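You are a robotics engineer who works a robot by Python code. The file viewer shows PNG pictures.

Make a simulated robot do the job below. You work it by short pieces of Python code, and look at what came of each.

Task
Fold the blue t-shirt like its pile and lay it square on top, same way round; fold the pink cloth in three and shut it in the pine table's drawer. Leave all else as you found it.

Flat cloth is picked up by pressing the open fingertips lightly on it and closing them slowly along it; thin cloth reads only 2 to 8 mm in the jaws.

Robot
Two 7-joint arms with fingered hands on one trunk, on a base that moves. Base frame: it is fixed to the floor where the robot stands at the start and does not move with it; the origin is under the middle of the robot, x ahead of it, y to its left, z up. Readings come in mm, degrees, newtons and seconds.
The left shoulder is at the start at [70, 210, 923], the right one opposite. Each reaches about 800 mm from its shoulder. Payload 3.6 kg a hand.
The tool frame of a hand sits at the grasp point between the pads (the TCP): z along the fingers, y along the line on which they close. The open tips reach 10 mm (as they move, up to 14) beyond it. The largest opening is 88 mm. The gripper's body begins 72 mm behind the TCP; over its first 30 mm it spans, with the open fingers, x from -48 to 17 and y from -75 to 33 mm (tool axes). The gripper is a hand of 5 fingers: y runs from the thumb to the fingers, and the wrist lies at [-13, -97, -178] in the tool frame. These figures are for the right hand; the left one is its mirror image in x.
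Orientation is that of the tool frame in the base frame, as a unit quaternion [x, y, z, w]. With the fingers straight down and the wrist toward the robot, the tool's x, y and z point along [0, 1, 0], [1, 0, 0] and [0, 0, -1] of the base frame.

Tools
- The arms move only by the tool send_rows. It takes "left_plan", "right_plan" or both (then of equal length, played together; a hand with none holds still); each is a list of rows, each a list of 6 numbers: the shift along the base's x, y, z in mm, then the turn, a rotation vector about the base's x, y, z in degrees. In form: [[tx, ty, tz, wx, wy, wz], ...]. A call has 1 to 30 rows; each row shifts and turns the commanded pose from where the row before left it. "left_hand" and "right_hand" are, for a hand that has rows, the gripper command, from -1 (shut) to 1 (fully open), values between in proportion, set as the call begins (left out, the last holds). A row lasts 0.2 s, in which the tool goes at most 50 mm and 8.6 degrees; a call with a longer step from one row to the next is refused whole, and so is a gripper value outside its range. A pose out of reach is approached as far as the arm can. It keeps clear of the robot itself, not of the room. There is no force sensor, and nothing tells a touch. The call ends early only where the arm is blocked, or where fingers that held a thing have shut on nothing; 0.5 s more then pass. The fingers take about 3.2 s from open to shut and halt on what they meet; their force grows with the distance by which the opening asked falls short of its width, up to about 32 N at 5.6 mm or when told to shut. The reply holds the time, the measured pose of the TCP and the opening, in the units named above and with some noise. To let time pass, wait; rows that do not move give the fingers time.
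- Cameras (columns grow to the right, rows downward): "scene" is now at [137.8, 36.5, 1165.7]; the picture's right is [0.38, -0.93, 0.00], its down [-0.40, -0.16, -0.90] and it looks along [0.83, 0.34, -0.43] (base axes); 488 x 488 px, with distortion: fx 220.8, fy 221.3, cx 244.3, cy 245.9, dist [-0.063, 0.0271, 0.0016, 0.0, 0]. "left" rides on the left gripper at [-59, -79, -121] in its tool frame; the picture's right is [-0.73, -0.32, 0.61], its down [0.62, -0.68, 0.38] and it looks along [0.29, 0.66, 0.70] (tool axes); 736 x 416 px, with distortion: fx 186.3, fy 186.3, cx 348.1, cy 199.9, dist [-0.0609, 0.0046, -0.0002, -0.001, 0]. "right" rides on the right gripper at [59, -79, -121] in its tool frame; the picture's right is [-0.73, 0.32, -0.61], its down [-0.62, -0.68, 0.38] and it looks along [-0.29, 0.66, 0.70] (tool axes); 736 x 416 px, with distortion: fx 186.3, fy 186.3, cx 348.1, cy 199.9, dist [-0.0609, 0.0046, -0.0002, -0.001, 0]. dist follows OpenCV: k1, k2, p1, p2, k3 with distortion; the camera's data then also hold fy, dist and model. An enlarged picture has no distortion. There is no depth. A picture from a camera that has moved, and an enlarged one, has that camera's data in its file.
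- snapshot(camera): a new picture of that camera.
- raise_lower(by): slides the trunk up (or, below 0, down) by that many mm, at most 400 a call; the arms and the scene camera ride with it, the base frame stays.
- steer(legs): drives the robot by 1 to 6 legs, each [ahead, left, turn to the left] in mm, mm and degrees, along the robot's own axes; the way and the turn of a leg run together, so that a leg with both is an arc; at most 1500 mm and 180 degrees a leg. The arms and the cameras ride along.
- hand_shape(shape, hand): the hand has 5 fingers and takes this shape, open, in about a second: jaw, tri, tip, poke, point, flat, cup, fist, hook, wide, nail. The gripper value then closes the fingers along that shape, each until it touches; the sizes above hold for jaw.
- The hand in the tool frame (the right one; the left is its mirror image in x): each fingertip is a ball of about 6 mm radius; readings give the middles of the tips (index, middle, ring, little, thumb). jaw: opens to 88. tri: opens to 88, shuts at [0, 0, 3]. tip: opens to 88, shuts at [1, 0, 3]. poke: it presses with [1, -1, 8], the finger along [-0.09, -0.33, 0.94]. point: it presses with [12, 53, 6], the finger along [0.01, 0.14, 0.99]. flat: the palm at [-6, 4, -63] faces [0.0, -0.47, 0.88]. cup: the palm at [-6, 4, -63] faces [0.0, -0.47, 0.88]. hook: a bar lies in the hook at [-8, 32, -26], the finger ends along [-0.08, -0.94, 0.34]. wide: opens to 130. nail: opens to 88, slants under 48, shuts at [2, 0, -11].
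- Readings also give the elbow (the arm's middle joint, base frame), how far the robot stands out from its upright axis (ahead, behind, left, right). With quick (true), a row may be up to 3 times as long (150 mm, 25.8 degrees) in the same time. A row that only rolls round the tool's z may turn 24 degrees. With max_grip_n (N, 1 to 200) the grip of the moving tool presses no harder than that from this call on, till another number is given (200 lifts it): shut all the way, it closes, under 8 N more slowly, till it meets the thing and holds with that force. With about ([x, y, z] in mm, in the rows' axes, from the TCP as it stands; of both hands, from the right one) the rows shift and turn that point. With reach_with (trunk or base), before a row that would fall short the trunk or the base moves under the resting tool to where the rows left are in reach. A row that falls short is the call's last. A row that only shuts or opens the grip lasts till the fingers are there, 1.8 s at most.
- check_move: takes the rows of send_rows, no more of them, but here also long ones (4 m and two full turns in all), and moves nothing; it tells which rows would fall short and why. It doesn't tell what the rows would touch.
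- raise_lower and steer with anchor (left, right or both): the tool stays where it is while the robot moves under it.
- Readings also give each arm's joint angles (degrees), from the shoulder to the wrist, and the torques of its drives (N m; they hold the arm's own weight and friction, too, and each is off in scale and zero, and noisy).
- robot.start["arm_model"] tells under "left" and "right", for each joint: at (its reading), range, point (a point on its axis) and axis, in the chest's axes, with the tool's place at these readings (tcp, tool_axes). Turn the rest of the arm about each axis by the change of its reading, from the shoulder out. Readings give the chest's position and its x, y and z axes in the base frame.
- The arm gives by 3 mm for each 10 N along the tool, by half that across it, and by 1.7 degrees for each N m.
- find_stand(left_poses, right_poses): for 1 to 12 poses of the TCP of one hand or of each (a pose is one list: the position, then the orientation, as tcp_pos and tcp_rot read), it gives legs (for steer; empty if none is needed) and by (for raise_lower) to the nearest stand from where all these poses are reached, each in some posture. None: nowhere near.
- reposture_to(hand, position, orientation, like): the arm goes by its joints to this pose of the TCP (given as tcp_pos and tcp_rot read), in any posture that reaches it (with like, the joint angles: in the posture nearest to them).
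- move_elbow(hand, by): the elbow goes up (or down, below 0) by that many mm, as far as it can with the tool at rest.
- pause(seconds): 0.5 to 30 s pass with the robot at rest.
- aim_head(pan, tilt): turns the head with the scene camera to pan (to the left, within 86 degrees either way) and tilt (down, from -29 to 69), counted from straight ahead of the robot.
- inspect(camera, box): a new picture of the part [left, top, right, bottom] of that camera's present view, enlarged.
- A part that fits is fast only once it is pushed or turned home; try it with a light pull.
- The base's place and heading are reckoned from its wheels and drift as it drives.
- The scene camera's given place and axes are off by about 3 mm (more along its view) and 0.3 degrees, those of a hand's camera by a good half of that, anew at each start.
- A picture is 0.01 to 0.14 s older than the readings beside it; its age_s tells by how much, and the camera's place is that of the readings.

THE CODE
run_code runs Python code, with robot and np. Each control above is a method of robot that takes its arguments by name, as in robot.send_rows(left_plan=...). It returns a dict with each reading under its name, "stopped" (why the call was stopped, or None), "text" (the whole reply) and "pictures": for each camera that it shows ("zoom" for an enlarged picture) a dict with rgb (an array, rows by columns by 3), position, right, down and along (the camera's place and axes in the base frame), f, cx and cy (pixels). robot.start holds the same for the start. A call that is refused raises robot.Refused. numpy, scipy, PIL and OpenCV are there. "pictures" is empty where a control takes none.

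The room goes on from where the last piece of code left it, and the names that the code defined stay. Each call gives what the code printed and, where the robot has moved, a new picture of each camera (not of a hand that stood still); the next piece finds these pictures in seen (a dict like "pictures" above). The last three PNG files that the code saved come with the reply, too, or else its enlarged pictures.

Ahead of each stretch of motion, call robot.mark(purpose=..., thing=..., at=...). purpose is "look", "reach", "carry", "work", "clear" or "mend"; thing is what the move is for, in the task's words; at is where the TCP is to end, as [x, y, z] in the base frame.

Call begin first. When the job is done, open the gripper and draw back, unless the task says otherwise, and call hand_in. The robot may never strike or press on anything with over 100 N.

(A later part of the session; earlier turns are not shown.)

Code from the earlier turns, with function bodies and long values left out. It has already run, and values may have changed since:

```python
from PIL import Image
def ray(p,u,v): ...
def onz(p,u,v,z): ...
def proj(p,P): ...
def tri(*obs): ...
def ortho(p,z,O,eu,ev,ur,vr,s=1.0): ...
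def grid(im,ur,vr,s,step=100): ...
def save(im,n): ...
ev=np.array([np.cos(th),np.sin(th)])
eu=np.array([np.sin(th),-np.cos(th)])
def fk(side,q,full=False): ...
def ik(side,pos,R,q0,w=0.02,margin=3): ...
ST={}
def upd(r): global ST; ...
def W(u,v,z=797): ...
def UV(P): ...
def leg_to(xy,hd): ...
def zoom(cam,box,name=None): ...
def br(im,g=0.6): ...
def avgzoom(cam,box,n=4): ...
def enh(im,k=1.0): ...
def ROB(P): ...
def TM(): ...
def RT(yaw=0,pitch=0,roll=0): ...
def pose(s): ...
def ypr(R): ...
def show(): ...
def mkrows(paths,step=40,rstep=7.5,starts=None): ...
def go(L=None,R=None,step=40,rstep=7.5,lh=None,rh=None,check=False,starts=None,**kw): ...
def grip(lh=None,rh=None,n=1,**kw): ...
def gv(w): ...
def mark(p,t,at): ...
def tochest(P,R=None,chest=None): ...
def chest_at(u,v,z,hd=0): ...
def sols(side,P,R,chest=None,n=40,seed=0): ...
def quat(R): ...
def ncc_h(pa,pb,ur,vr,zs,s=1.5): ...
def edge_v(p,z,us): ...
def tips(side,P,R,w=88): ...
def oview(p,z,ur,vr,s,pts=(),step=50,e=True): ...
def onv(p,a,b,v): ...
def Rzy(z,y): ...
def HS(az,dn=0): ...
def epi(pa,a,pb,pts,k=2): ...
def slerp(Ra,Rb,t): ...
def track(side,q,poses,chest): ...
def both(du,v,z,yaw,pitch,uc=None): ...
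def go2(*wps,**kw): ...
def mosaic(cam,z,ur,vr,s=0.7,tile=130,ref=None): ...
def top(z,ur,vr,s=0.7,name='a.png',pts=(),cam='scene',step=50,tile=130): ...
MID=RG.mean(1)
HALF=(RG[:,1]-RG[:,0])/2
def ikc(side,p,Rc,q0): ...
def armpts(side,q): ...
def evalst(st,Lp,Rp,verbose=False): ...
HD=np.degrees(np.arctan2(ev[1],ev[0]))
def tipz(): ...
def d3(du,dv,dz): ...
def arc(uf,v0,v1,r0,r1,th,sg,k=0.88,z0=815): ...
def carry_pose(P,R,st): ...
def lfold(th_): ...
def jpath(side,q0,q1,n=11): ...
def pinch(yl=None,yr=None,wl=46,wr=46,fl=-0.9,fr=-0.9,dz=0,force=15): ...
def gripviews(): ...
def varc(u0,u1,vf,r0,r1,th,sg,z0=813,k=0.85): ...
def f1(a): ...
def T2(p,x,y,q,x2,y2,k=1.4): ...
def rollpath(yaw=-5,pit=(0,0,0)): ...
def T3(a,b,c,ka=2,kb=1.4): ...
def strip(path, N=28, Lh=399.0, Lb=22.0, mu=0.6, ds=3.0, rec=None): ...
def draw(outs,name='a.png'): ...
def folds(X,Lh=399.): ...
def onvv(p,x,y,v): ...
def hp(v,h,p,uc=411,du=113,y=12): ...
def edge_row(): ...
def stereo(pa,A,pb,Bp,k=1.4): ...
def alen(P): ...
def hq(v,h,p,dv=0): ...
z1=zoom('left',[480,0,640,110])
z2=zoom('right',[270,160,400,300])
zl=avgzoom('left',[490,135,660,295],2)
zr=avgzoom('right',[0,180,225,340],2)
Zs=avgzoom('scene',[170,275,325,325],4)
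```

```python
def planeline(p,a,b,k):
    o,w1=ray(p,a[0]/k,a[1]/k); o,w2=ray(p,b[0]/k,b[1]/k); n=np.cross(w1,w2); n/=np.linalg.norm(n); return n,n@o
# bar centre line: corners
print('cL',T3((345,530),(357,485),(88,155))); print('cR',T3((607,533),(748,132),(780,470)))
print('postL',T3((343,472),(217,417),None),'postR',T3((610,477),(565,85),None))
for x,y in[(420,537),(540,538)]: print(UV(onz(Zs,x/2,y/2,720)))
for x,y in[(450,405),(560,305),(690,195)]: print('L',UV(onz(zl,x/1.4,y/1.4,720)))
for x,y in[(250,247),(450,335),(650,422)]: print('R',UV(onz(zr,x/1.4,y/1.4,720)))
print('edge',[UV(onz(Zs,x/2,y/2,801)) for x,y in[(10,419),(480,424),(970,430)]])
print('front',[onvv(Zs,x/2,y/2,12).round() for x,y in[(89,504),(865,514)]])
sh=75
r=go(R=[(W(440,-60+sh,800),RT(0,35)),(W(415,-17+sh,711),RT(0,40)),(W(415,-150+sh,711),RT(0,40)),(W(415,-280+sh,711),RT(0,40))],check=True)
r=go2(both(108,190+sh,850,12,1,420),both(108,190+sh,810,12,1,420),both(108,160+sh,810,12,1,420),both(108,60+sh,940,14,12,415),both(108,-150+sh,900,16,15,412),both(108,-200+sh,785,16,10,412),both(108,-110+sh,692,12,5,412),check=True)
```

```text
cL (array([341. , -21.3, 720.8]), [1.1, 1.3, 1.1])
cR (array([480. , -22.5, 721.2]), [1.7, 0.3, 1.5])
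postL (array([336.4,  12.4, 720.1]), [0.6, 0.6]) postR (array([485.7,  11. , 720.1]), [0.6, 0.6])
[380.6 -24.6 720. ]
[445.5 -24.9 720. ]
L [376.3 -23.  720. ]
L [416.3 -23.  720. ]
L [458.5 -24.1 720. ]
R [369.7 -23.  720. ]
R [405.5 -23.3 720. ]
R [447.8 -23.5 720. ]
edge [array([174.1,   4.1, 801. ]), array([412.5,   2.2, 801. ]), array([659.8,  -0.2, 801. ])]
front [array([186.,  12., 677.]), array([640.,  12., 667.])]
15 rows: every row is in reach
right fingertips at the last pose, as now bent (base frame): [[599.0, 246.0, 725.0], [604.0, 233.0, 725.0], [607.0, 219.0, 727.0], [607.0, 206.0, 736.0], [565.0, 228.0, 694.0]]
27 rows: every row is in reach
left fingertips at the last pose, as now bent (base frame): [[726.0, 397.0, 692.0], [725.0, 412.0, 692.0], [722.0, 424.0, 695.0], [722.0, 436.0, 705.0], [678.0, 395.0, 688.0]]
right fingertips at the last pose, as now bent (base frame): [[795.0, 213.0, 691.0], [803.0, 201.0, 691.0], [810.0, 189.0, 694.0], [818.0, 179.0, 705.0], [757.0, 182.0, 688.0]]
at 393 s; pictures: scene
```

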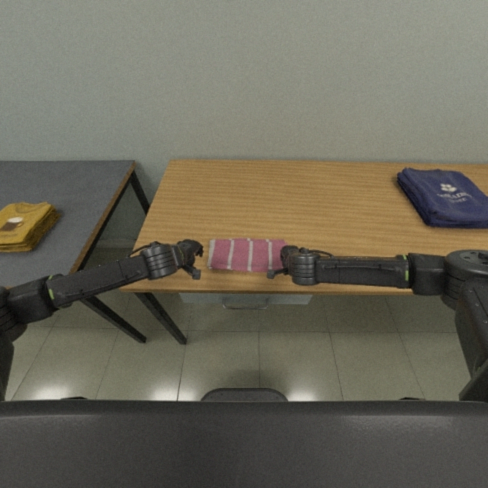

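```python
mark('reach','drawer',W(405,-16,712))
upd(robot.steer(legs=[leg_to(W(411,-518,0),HD+0.3)])); show()
R=[(W(470,-45,825),RT(0,25)),(W(407,-55,760),RT(-0.5,40))]
r=go(R=R,check=True)
if 'short' not in r['text']:
    go(R=R,step=25,rh=gv(25)); show(); tipz()
    Zs=avgzoom('scene',[175,245,325,325],3); save(enh(Zs['rgb'],2),'a.png')
    zl=avgzoom('left',[420,100,620,290],2); zr=avgzoom('right',[200,110,440,300],2)
    save(enh(zl['rgb'],1.4),'b.png'); save(enh(zr['rgb'],1.4),'c.png')
```

```text
left uvz [256.7 -10.  870.2] ypr [-13.6   7.1  -0.2] w 37.1 q [48.5, 50.7, -77.4, 113.5, 19.3, -55.7, 63.3] elb [ -23.9 -282.  1093. ]
right uvz [533.4  -3.5 837.9] ypr [ 1.   5.9 -0.1] w 37.1 q [65.3, 41.5, -102.6, 107.6, 15.2, -63.5, 92.3] elb [ 797.6 -220.8 1121. ]
robot uv [ 408.1 -514.7 1230.9] hd 0.1 t 395.1
6 rows: every row is in reach
right fingertips at the last pose, as now bent (base frame): [[736.0, 306.0, 773.0], [741.0, 293.0, 773.0], [744.0, 279.0, 776.0], [744.0, 266.0, 785.0], [702.0, 288.0, 743.0]]
left uvz [256.2 -10.3 870.2] ypr [-13.6   7.1  -0.2] w 37.1 q [48.5, 50.7, -77.4, 113.4, 19.4, -55.7, 63.3] elb [ -23.9 -282.  1092. ]
right uvz [407.3 -55.3 760.8] ypr [-0.2 39.8 -0.2] w 25.5 q [30.2, 16.5, -94.6, 83.7, -49.0, -78.7, 110.2] elb [ 675.  -294.5  968. ]
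robot uv [ 408.1 -514.7 1230.8] hd 0.1 t 398.0
left [[265.5, 11.0, 870.1], [251.7, 15.8, 869.9], [239.5, 18.4, 873.4], [228.2, 20.8, 883.5], [250.5, -34.5, 865.7]]
right [[402.4, -40.2, 769.8], [416.7, -38.4, 770.5], [430.0, -40.7, 773.5], [443.5, -44.9, 782.1], [406.8, -68.4, 746.5]]
at 398 s; pictures: scene, right, left, a.png, b.png, c.png
```

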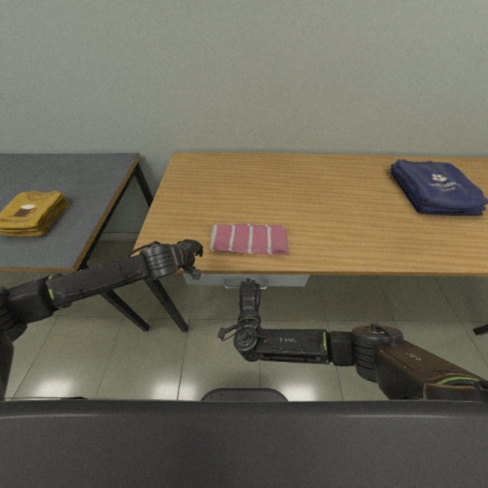

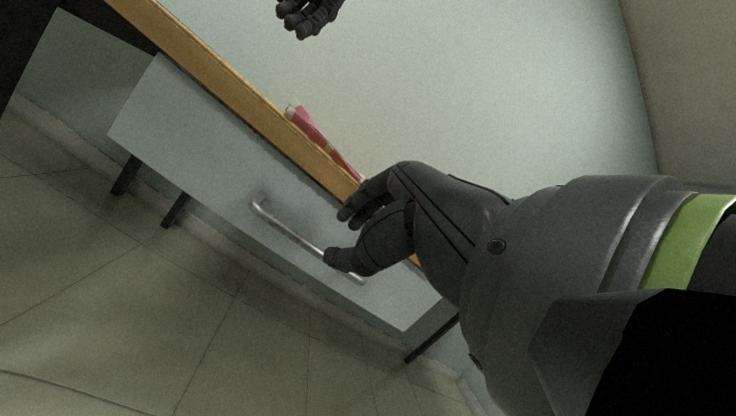

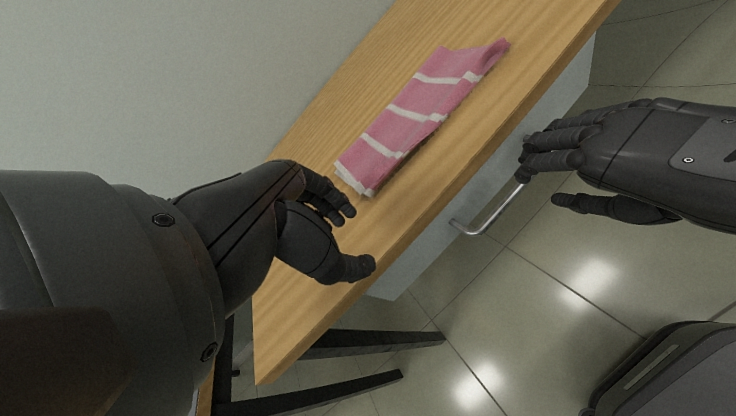

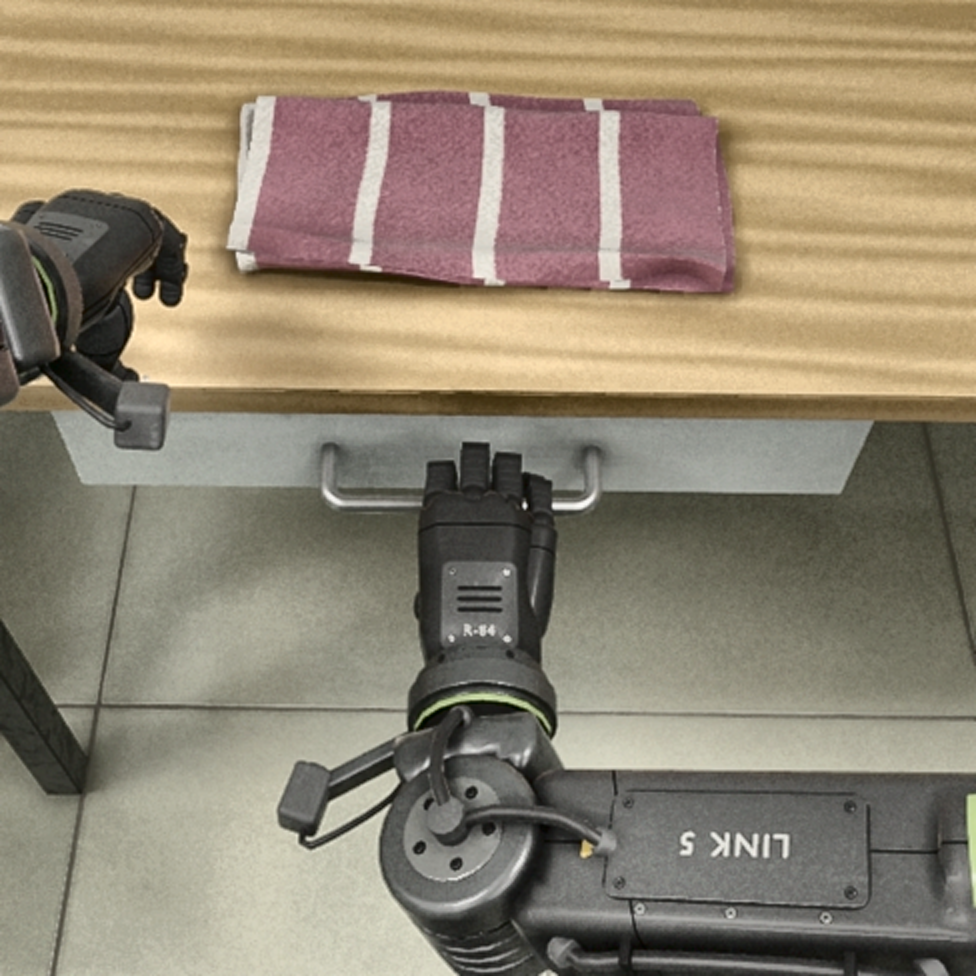

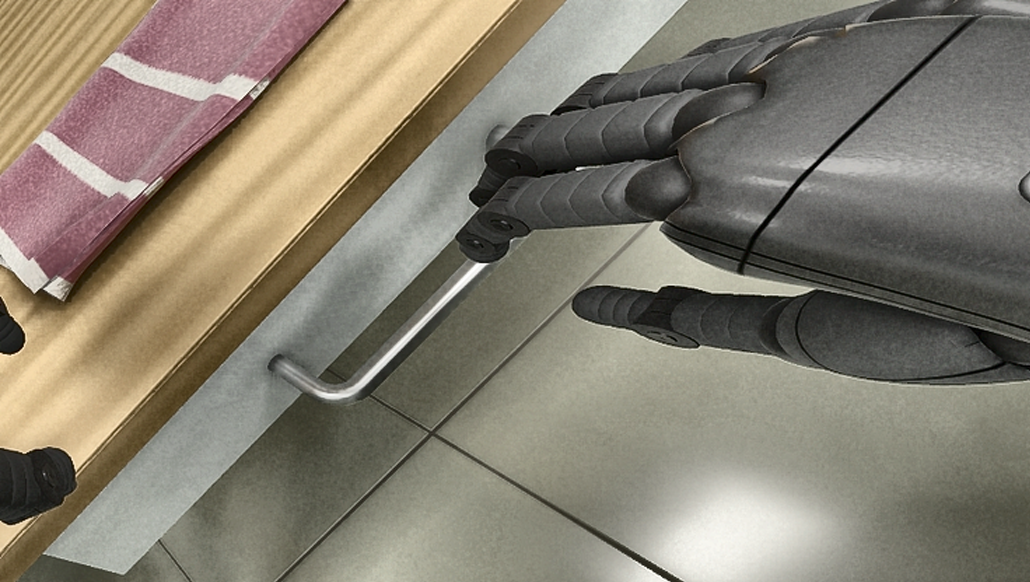

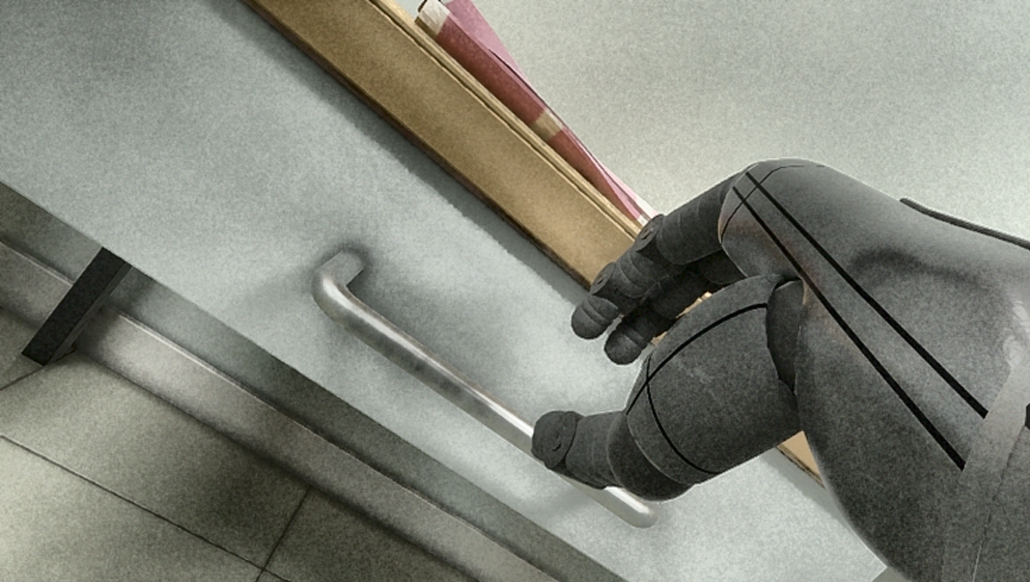

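```python
print('cL',T3((332,497),(340,394),(330,292))); print('postL',T3((330,452),(278,362),(350,262)))
n1,d1=planeline(zl,(375,368),(470,272),1.4); n2,d2=planeline(zr,(380,338),(520,432),1.4)
for u in(370,405):
    A=np.array([n1,n2,np.r_[eu[:2],0]]); X=np.linalg.solve(A,[d1,d2,np.r_[eu[:2],0]@W(u,0,0)]); print('bar',UV(X))
print('edge',[UV(onz(Zs,x/2,y/2,801)) for x,y in[(200,387),(560,391),(970,395)]])
print([j['range'] for j in robot.start['arm_model']['right']['joints']] if 'joints' in robot.start['arm_model']['right'] else (MID-HALF,MID+HALF))
r=go(R=[(W(405,-15,711.5),RT(-0.5,40)),(W(404,-150,711.5),RT(-0.5,40)),(W(403,-275,711.5),RT(-0.5,40))],check=True)
print(ST['right_joint torques'])
```

```text
cL (array([338.3, -20. , 721.5]), [0.6, 0.4, 0.6])
postL (array([335.3,  10.2, 721. ]), [1.1, 0.9, 0.6])
bar [370.  -22.4 719.7]
bar [405.  -22.6 720.4]
edge [array([273.7,   2.7, 801. ]), array([461.4,   1.1, 801. ]), array([674.6,  -0.5, 801. ])]
(array([ -66.,  -23., -147.,    2., -164.,  -81., -172.]), array([170., 147., 147., 144., 164.,  81., 172.]))
10 rows: every row is in reach
right fingertips at the last pose, as now bent (base frame): [[524.0, 231.0, 721.0], [530.0, 219.0, 722.0], [533.0, 205.0, 724.0], [533.0, 191.0, 733.0], [499.0, 217.0, 697.0]]
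[7.07, -1.13, 3.33, 4.48, -0.77, -0.36, 0.07]
at 398 s; pictures: scene
```

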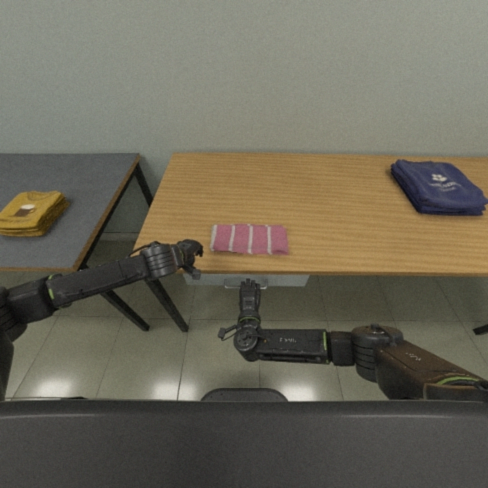

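```python
RH=RT(-0.5,40)
go(R=[(W(405,-27,726),RH),(W(405,-15.8,712.3),RH)],step=[15,6]); show(); tipz()
z0=zoom('right',[280,170,410,300])
r=grip(rh=-1,n=3,max_grip_n=200); show(); tipz(); print(ST['right_fingertips'],ST['right_joint torques'])
z1=zoom('right',[280,170,410,300]); z2=zoom('left',[450,130,590,260]); save(np.vstack([enh(z0['rgb'],1.1),enh(z1['rgb'],1.1),enh(z2['rgb'],1.1)]),'g.png')
```

```text
left uvz [256.1 -10.3 870.2] ypr [-13.6   7.2  -0.2] w 37.1 q [48.5, 50.7, -77.4, 113.4, 19.4, -55.7, 63.3] elb [ -23.9 -282.  1092. ]
right uvz [405.  -16.5 712.6] ypr [-0.8 40.2  0.4] w 25.5 q [26.9, 8.8, -87.4, 62.3, -56.8, -66.5, 118.7] elb [ 633.8 -304.8  957. ]
robot uv [ 408.1 -514.7 1230.5] hd 0.1 t 399.9
left [[265.4, 11.0, 870.2], [251.6, 15.8, 869.9], [239.4, 18.4, 873.5], [228.1, 20.7, 883.6], [250.3, -34.6, 865.6]]
right [[400.2, -1.5, 721.7], [414.5, 0.3, 722.3], [427.8, -2.1, 725.2], [441.4, -6.4, 733.7], [404.3, -29.5, 698.2]]
left uvz [255.8  -9.8 869.9] ypr [-13.5   7.1  -0.2] w 37.1 q [48.5, 50.8, -77.4, 113.5, 19.4, -55.8, 63.3] elb [ -24.8 -281.6 1092. ]
right uvz [404.2 -16.2 709.8] ypr [-0.2 40.2  0. ] w 0.0 q [26.9, 8.5, -87.7, 61.6, -57.1, -66.2, 119.0] elb [ 632.9 -304.4  957. ]
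robot uv [ 408.1 -514.7 1230.4] hd 0.2 t 401.9
left [[265.0, 11.5, 869.8], [251.2, 16.3, 869.6], [239.0, 18.9, 873.1], [227.7, 21.3, 883.2], [250.0, -34.1, 865.4]]
right [[398.6, -14.4, 709.3], [413.3, -17.3, 709.3], [427.9, -16.2, 710.8], [441.3, -16.4, 722.4], [405.2, -16.8, 707.9]]
[[5.6, 1.0, 1.5], [-9.1, -1.1, -0.3], [-23.7, 0.7, -0.7], [-37.1, 8.1, -9.7], [-1.0, -1.7, 1.1]] [11.91, -2.84, 4.51, 5.23, -1.74, -1.6, 0.41]
at 402 s; pictures: scene, right, g.png
```

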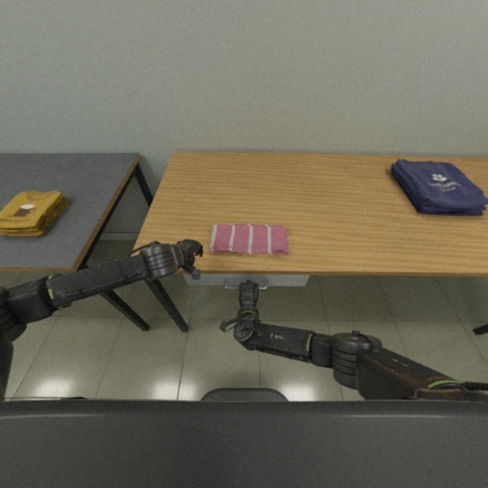

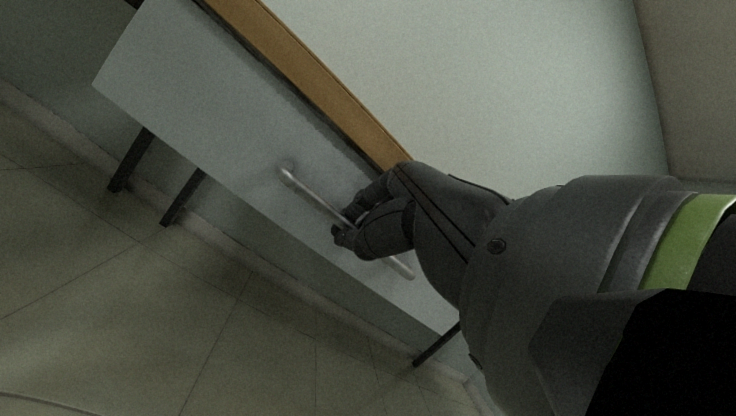

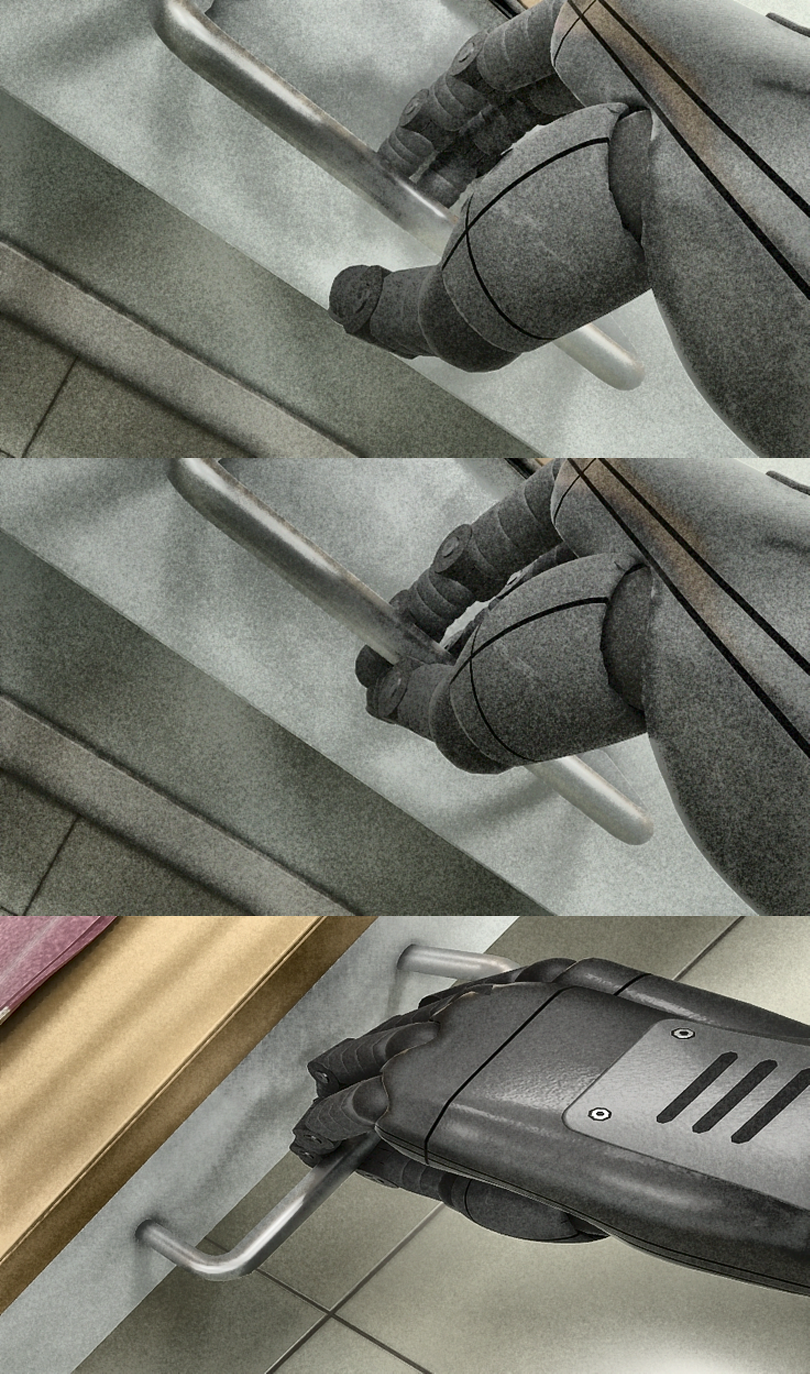

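```python
mark('work','drawer',W(403,-268,712))
def pull(n,s):
    r=upd(robot.send_rows(right_plan=[d3(-0.0085*s,-s,0)]*n)); p,R=pose('right'); print(UV(p),ypr(R),ST['right_width'],ST['right_joint angles'],ST['right_joint torques']); return r
r=pull(6,7); print(ST['right_fingertips'])
```

```text
[404.5 -53.1 709.8] [ 0.  40.4 -0.1] 0.0 [21.6, 11.0, -85.7, 68.1, -61.2, -69.0, 116.2] [4.23, -4.52, 1.65, 6.82, -1.34, -1.12, 0.36]
[[5.1, 2.7, 1.3], [-7.8, -0.3, 0.1], [-23.3, 1.5, -0.1], [-36.2, 9.2, -10.2], [-0.9, -2.2, 1.5]]
at 404 s; pictures: scene, right
```

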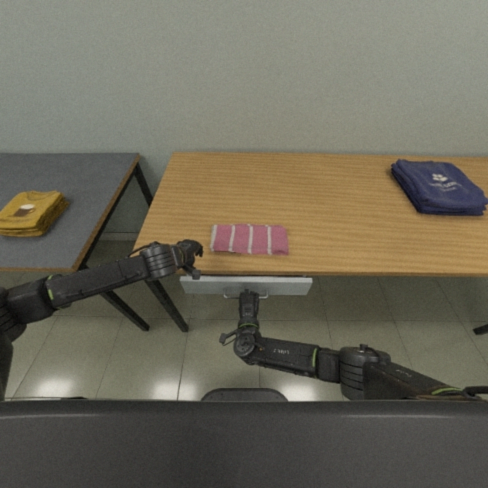

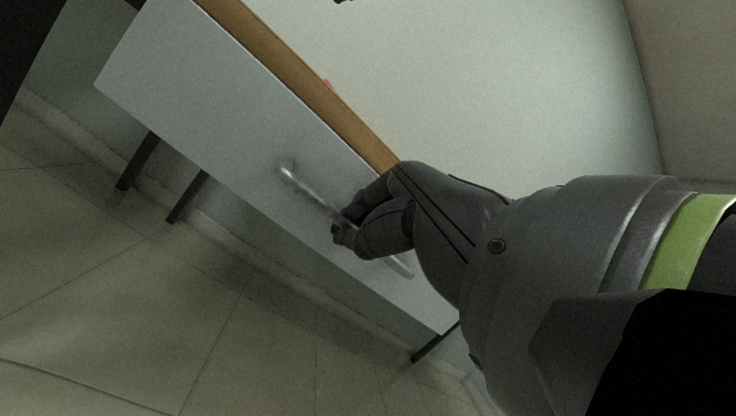

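```python
cmd=-15.8-42
r=pull(10,11); cmd-=110
lag=UV(pose('right')[0])[1]-cmd; print('lag',lag)
while lag<7.5 and cmd>-200 and not r.get('stopped'):
    r=pull(2,8); cmd-=16; lag=UV(pose('right')[0])[1]-cmd; print('lag',round(lag,1))
print(cmd,ST['right_fingertips'])
z=avgzoom('scene',[150,215,350,405],2); save(enh(z['rgb'],2),'a.png')
```

```text
[ 403.9 -163.2  709.8] [ 0.1 40.3  0. ] 0.0 [-0.6, 13.2, -72.1, 79.3, -81.6, -68.0, 110.4] [-1.29, -2.69, -0.98, 7.04, -1.33, -1.45, 0.37]
lag 4.606622504070231
[ 404.1 -179.1  709.8] [ 0.1 40.2 -0.1] 0.0 [-4.6, 12.7, -69.2, 80.2, -85.7, -66.8, 110.3] [-1.38, -4.09, -1.48, 8.38, -1.67, -1.36, 0.37]
lag 4.7
[ 403.8 -194.9  709.8] [-0.  40.3  0. ] 0.0 [-6.2, 13.1, -69.9, 80.8, -87.0, -68.0, 110.7] [-3.18, -2.71, -2.67, 7.47, -1.25, -0.98, 0.32]
lag 4.9
[ 404.  -210.9  709.7] [ 0.1 40.3 -0.1] 0.0 [-9.8, 12.6, -67.6, 81.2, -90.8, -67.0, 111.1] [-3.77, -3.42, -2.99, 6.44, -1.24, -1.02, 0.34]
lag 4.9
-215.8 [[4.6, 2.9, 3.1], [-7.8, -1.6, 0.1], [-22.0, 0.6, -0.2], [-35.0, 8.7, -10.0], [1.3, -0.7, 1.6]]
at 409 s; pictures: scene, right, a.png
```

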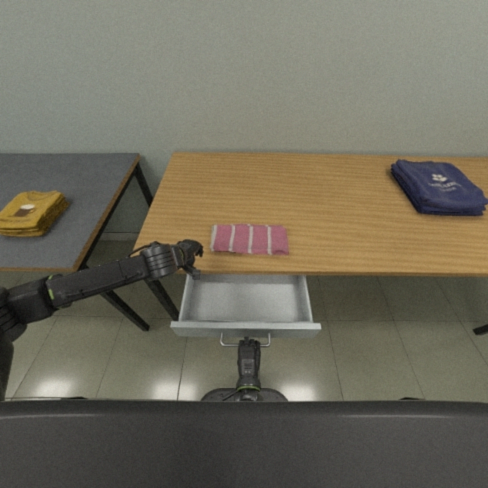

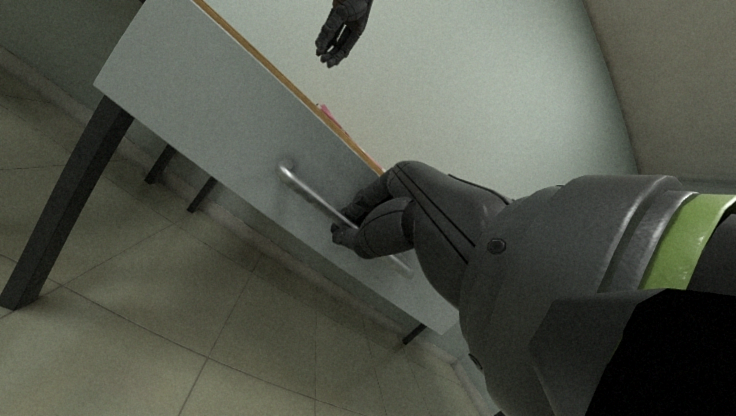

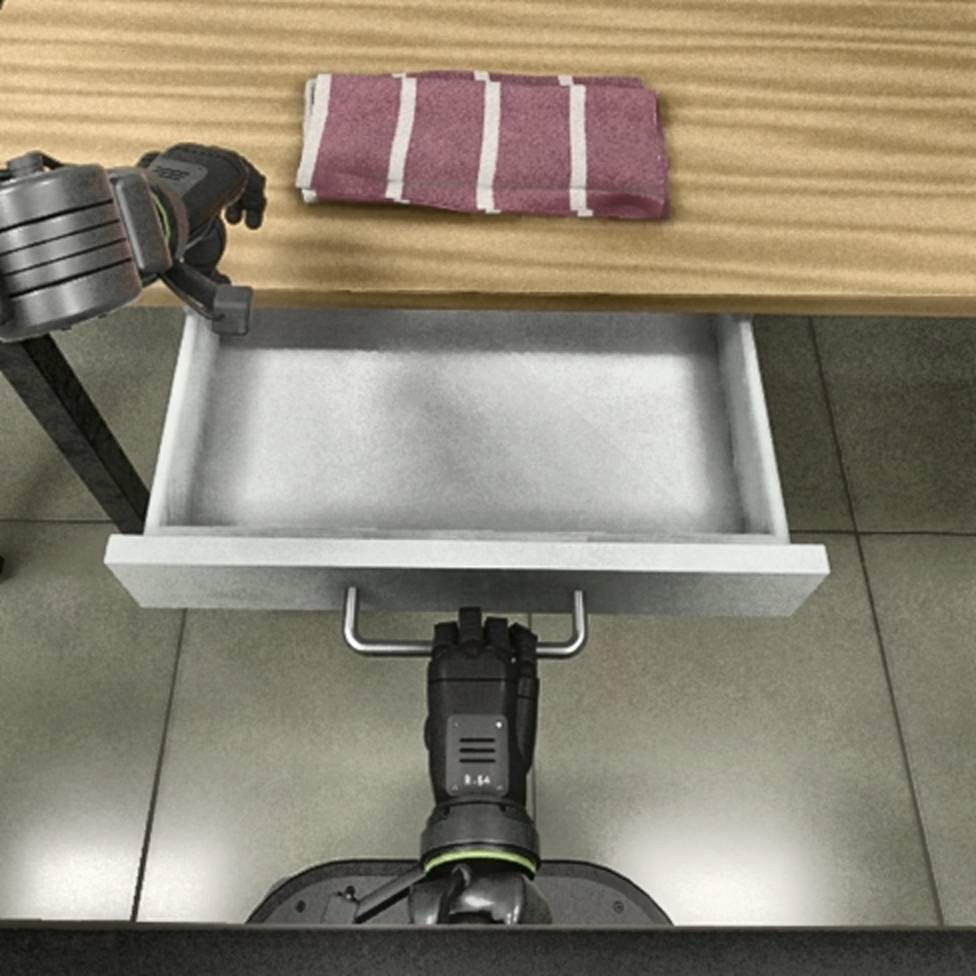

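```python
Zs=avgzoom('scene',[165,255,335,345],4); save(enh(Zs['rgb'],2),'a.png')
pl=robot.snapshot(camera='left')['pictures']['left']; save(enh(pl['rgb'],1.4),'b.png')
zl=avgzoom('left',[370,20,736,416],3); save(enh(zl['rgb'],1.4),'c.png')
```

```text
at 409 s; pictures: a.png, b.png, c.png
```

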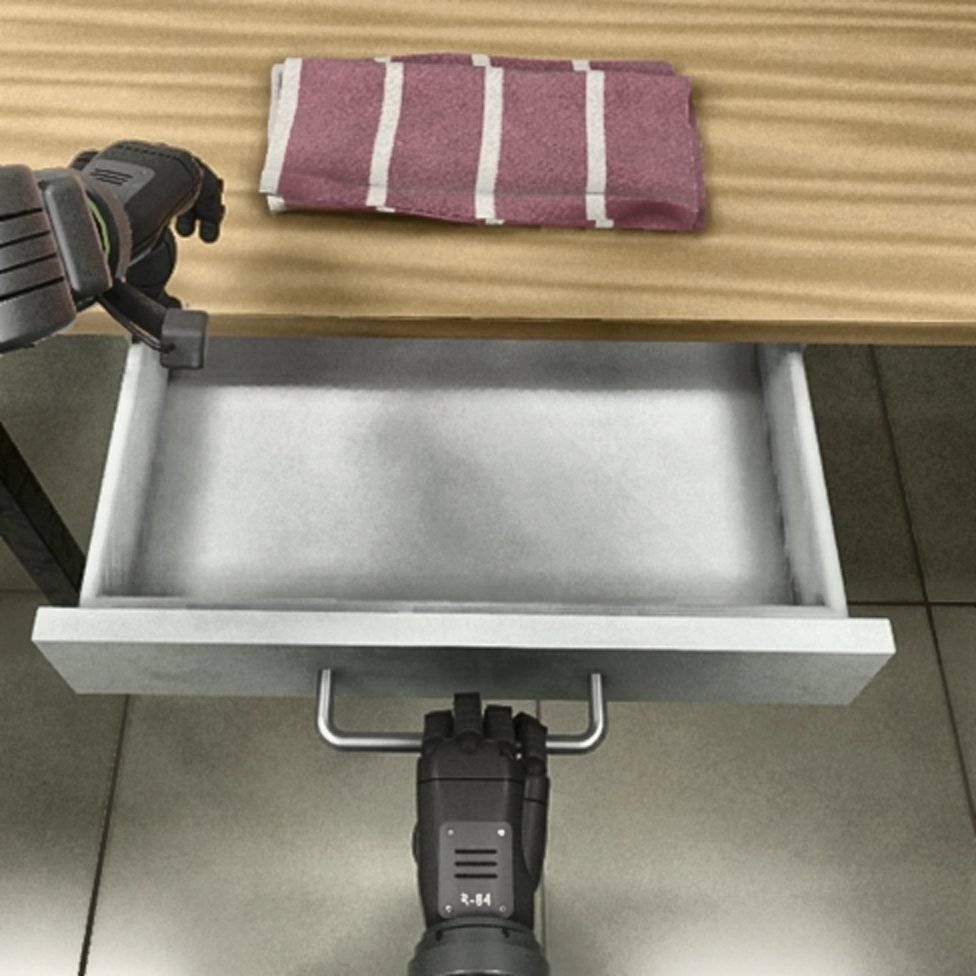

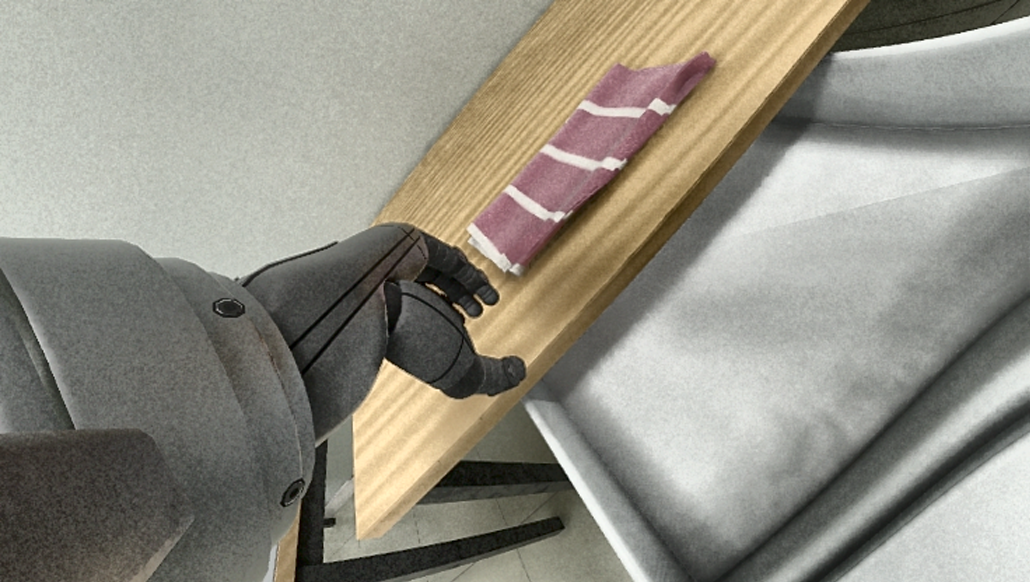

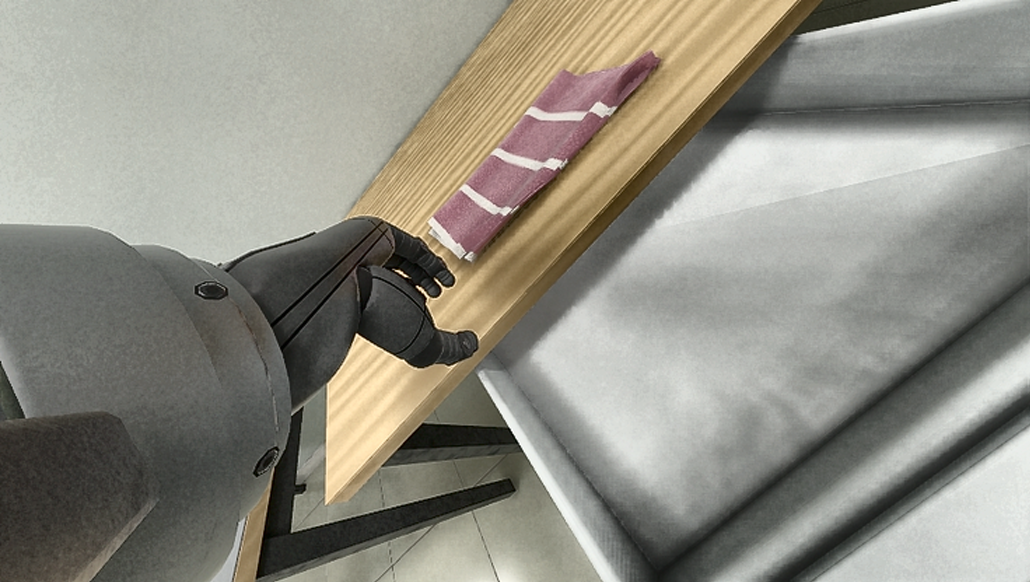

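```python
def line_at_v(pa,a,pb,b,v,ka=2,kb=1.4):
    n1,d1=planeline(pa,a[0],a[1],ka); n2,d2=planeline(pb,b[0],b[1],kb); e=np.r_[ev[:2],0]
    return UV(np.linalg.solve(np.array([n1,n2,e]),[d1,d2,e@W(0,v,0)]))
print('floor R',line_at_v(Zs,[(765,400),(793,595)],zl,[(740,113),(1020,103)],-80))
print('rim R outer',line_at_v(Zs,[(803,355),(848,612)],zl,[(800,35),(975,0)],-40))
print('rim L outer',line_at_v(Zs,[(128,355),(80,600)],zl,[(482,377),(603,578)],-80))
print('floor L',line_at_v(Zs,[(168,385),(135,590)],zl,[(515,378),(655,560)],-80))
for z in(765,775): print(z,[UV(onz(Zs,x/2,y/2,z)).round() for x,y in[(33,638),(38,606),(894,651),(891,619),(300,597)]])
print('front face',[onvv(Zs,x/2,y/2,-184).round() for x,y in[(33,638),(894,651),(78,693),(852,703)]])
print('floor/front junction',[UV(onz(zl,x/1.4,y/1.4,685)).round() for x,y in[(665,572),(800,455),(1000,290)]])
```

```text
floor R [607.8 -80.  693.1]
rim R outer [618.8 -40.  759.1]
rim L outer [201.6 -80.  760.2]
floor L [196.9 -80.  632.4]
765 [array([ 181., -176.,  765.]), array([ 181., -159.,  765.]), array([ 636., -181.,  765.]), array([ 638., -164.,  765.]), array([ 321., -153.,  765.])]
775 [array([ 185., -179.,  775.]), array([ 184., -162.,  775.]), array([ 632., -184.,  775.]), array([ 634., -167.,  775.]), array([ 322., -157.,  775.])]
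front face [array([ 190., -184.,  791.]), array([ 632., -184.,  776.]), array([ 190., -184.,  693.]), array([ 634., -184.,  680.])]
floor/front junction [array([ 212., -155.,  685.]), array([ 332., -152.,  685.]), array([ 477., -151.,  685.])]
at 409 s; pictures: none, as the robot has not moved
```

```python
while lag<7 and cmd>-270 and not r.get('stopped'):
    r=pull(2,6); cmd-=12; lag=UV(pose('right')[0])[1]-cmd; print('lag',round(lag,1))
print(cmd,ST['right_fingertips']); show()
```

```text
[ 403.9 -222.3  709.7] [ 0.1 40.3  0. ] 0.0 [-11.0, 12.8, -68.1, 81.4, -91.8, -68.0, 111.6] [-4.18, -3.04, -3.25, 7.05, -1.36, -1.02, 0.29]
lag 5.5
[ 403.5 -233.9  709.8] [-0.2 40.2  0.2] 0.0 [-12.1, 13.0, -68.8, 81.7, -92.7, -69.0, 111.9] [-4.2, -2.56, -3.5, 7.47, -1.7, -1.46, 0.3]
lag 5.9
[ 403.8 -246.4  709.7] [ 0.1 40.2  0.1] 0.0 [-15.3, 12.4, -66.2, 81.8, -96.3, -67.6, 112.5] [-5.32, -3.26, -3.37, 6.38, -1.29, -1.08, 0.25]
lag 5.4
[ 403.7 -257.8  709.7] [-0.  40.3  0. ] 0.0 [-16.4, 12.5, -66.9, 81.7, -97.3, -68.7, 113.1] [-5.44, -3.1, -4.15, 6.47, -1.43, -1.4, 0.32]
lag 6.0
[ 403.7 -269.8  709.8] [ 0.  40.2  0.1] 0.0 [-17.5, 12.7, -67.5, 81.8, -98.2, -69.8, 113.5] [-5.78, -2.87, -4.34, 6.99, -1.71, -1.36, 0.33]
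lag 6.0
-275.8 [[5.7, 3.2, 3.2], [-7.2, -0.4, -0.5], [-22.5, 0.7, -1.3], [-35.8, 8.7, -10.1], [1.4, -2.4, 0.8]]
left uvz [256.   -9.5 869.4] ypr [-13.6   7.1  -0.2] w 37.1 q [48.5, 50.7, -77.4, 113.4, 19.4, -55.7, 63.3] elb [ -23.9 -282.  1093. ]
right uvz [ 403.7 -269.8  709.8] ypr [ 0.  40.2  0.1] w 0.0 q [-17.5, 12.7, -67.5, 81.8, -98.2, -69.8, 113.5] elb [ 658.1 -525.2  937. ]
robot uv [ 408.1 -514.7 1230.9] hd 0.1 t 413.3
at 413 s; pictures: scene, right
```

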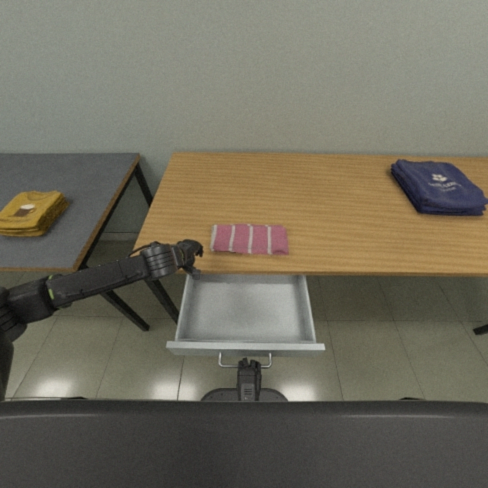

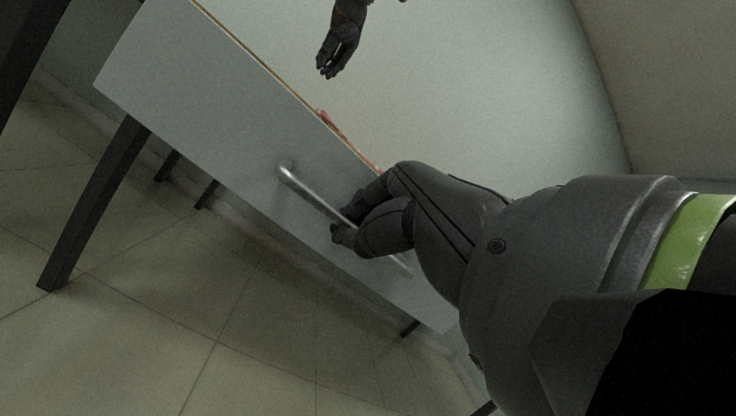

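```python
mark('clear','drawer',W(404,-290,735))
upd(robot.send_rows(right_plan=[d3(0,4,0),d3(0,1.5,0)]+[[0]*6]*3+[d3(0,-5.5,5.5)]*4,right_hand=gv(28))); show(); tipz()
L=[(W(262,0,875),RT(-13,7)),(W(280,60,885),RT(-13,6)),(W(300,150,870),RT(-12,3)),(W(308,186,850),RT(-12,0.5))]
R=[(W(425,-285,835),RT(3,32)),(W(480,-120,900),RT(10,18)),(W(525,130,875),RT(12,4)),(W(528,182,850),RT(12,0.5))]
r=go(L=L,R=R,check=True)
z1=zoom('right',[280,170,410,300]); save(enh(z1['rgb'],1.1),'g.png')
```

```text
left uvz [256.1 -10.2 870. ] ypr [-13.6   7.2  -0.2] w 37.1 q [48.6, 50.6, -77.4, 113.1, 19.6, -55.6, 63.1] elb [ -23.5 -281.1 1092. ]
right uvz [ 403.7 -292.5  734.8] ypr [-0.8 40.2  0.4] w 27.9 q [-23.5, 13.5, -64.9, 88.5, -101.7, -68.8, 110.1] elb [ 663.1 -554.9  947. ]
robot uv [ 408.1 -514.6 1230.5] hd 0.1 t 415.6
left [[265.4, 11.1, 870.0], [251.6, 15.9, 869.7], [239.4, 18.5, 873.3], [228.1, 20.8, 883.4], [250.4, -34.5, 865.4]]
right [[399.1, -275.0, 744.9], [412.3, -275.3, 745.9], [427.0, -277.5, 747.4], [438.6, -282.4, 756.1], [403.1, -306.7, 720.2]]
17 rows: every row is in reach
left fingertips at the last pose, as now bent (base frame): [[934.0, 469.0, 848.0], [933.0, 484.0, 848.0], [931.0, 497.0, 851.0], [931.0, 509.0, 861.0], [886.0, 467.0, 849.0]]
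right fingertips at the last pose, as now bent (base frame): [[998.0, 280.0, 845.0], [1005.0, 268.0, 846.0], [1013.0, 256.0, 849.0], [1021.0, 247.0, 859.0], [967.0, 254.0, 847.0]]
at 416 s; pictures: scene, right, g.png
```

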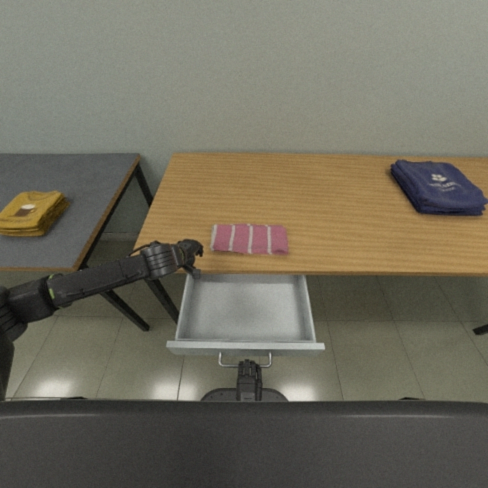

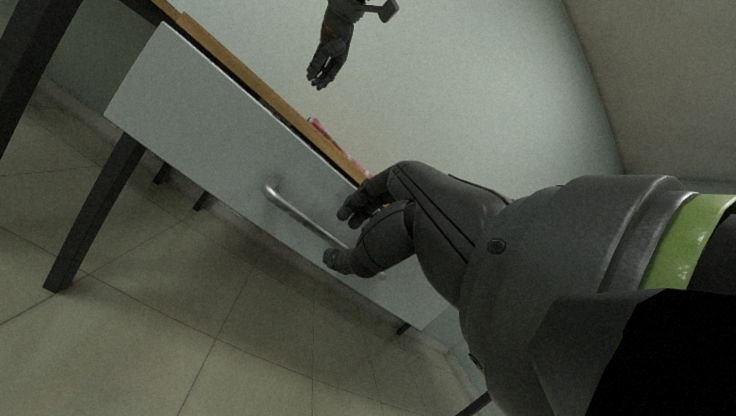

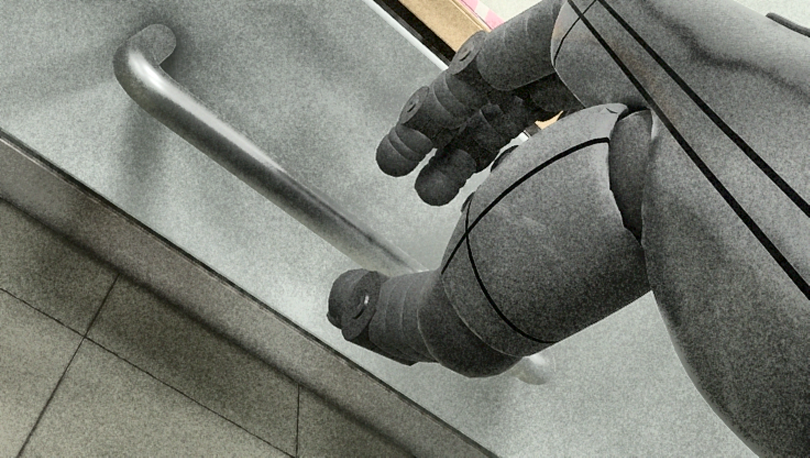

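```python
mark('reach','pink cloth',W(528,182,810))
r=go(L=L,R=R,step=[25,35,35,20],lh=gv(48),rh=gv(58)); show(); tipz()
zl=avgzoom('left',[330,30,620,330],2); zr=avgzoom('right',[100,30,390,330],2)
save(enh(zl['rgb'],1.4),'b.png'); save(enh(zr['rgb'],1.4),'c.png')
top(802,(250,590),(110,250),0.35,'a1.png',cam='left',step=20,tile=220); top(802,(250,590),(110,250),0.35,'a2.png',cam='right',step=20,tile=220)
save(np.vstack([np.array(Image.open('a1.png')),np.array(Image.open('a2.png'))]),'a.png'); import os; os.remove('a1.png'); os.remove('a2.png')
```

```text
left uvz [309.5 185.7 849.9] ypr [-12.1   0.3   0.2] w 46.2 q [64.1, 12.0, -75.2, 43.0, 49.8, -42.7, 26.5] elb [ 158.4 -168.6 1104. ]
right uvz [528.3 182.1 849.2] ypr [12.3  0.7 -0. ] w 57.8 q [49.7, 8.2, -34.4, 48.4, 25.1, -52.9, 8.6] elb [ 642.5 -195.9 1051. ]
robot uv [ 408.1 -514.7 1230.6] hd 0.1 t 421.4
left [[321.0, 212.7, 847.1], [306.3, 216.8, 847.2], [293.9, 220.4, 850.0], [282.1, 224.5, 860.4], [303.0, 157.0, 847.1]]
right [[516.0, 215.0, 846.0], [530.0, 218.4, 846.7], [543.4, 220.8, 849.8], [555.3, 226.4, 861.3], [536.5, 147.5, 846.8]]
at 421 s; pictures: scene, right, left, b.png, c.png, a.png
```

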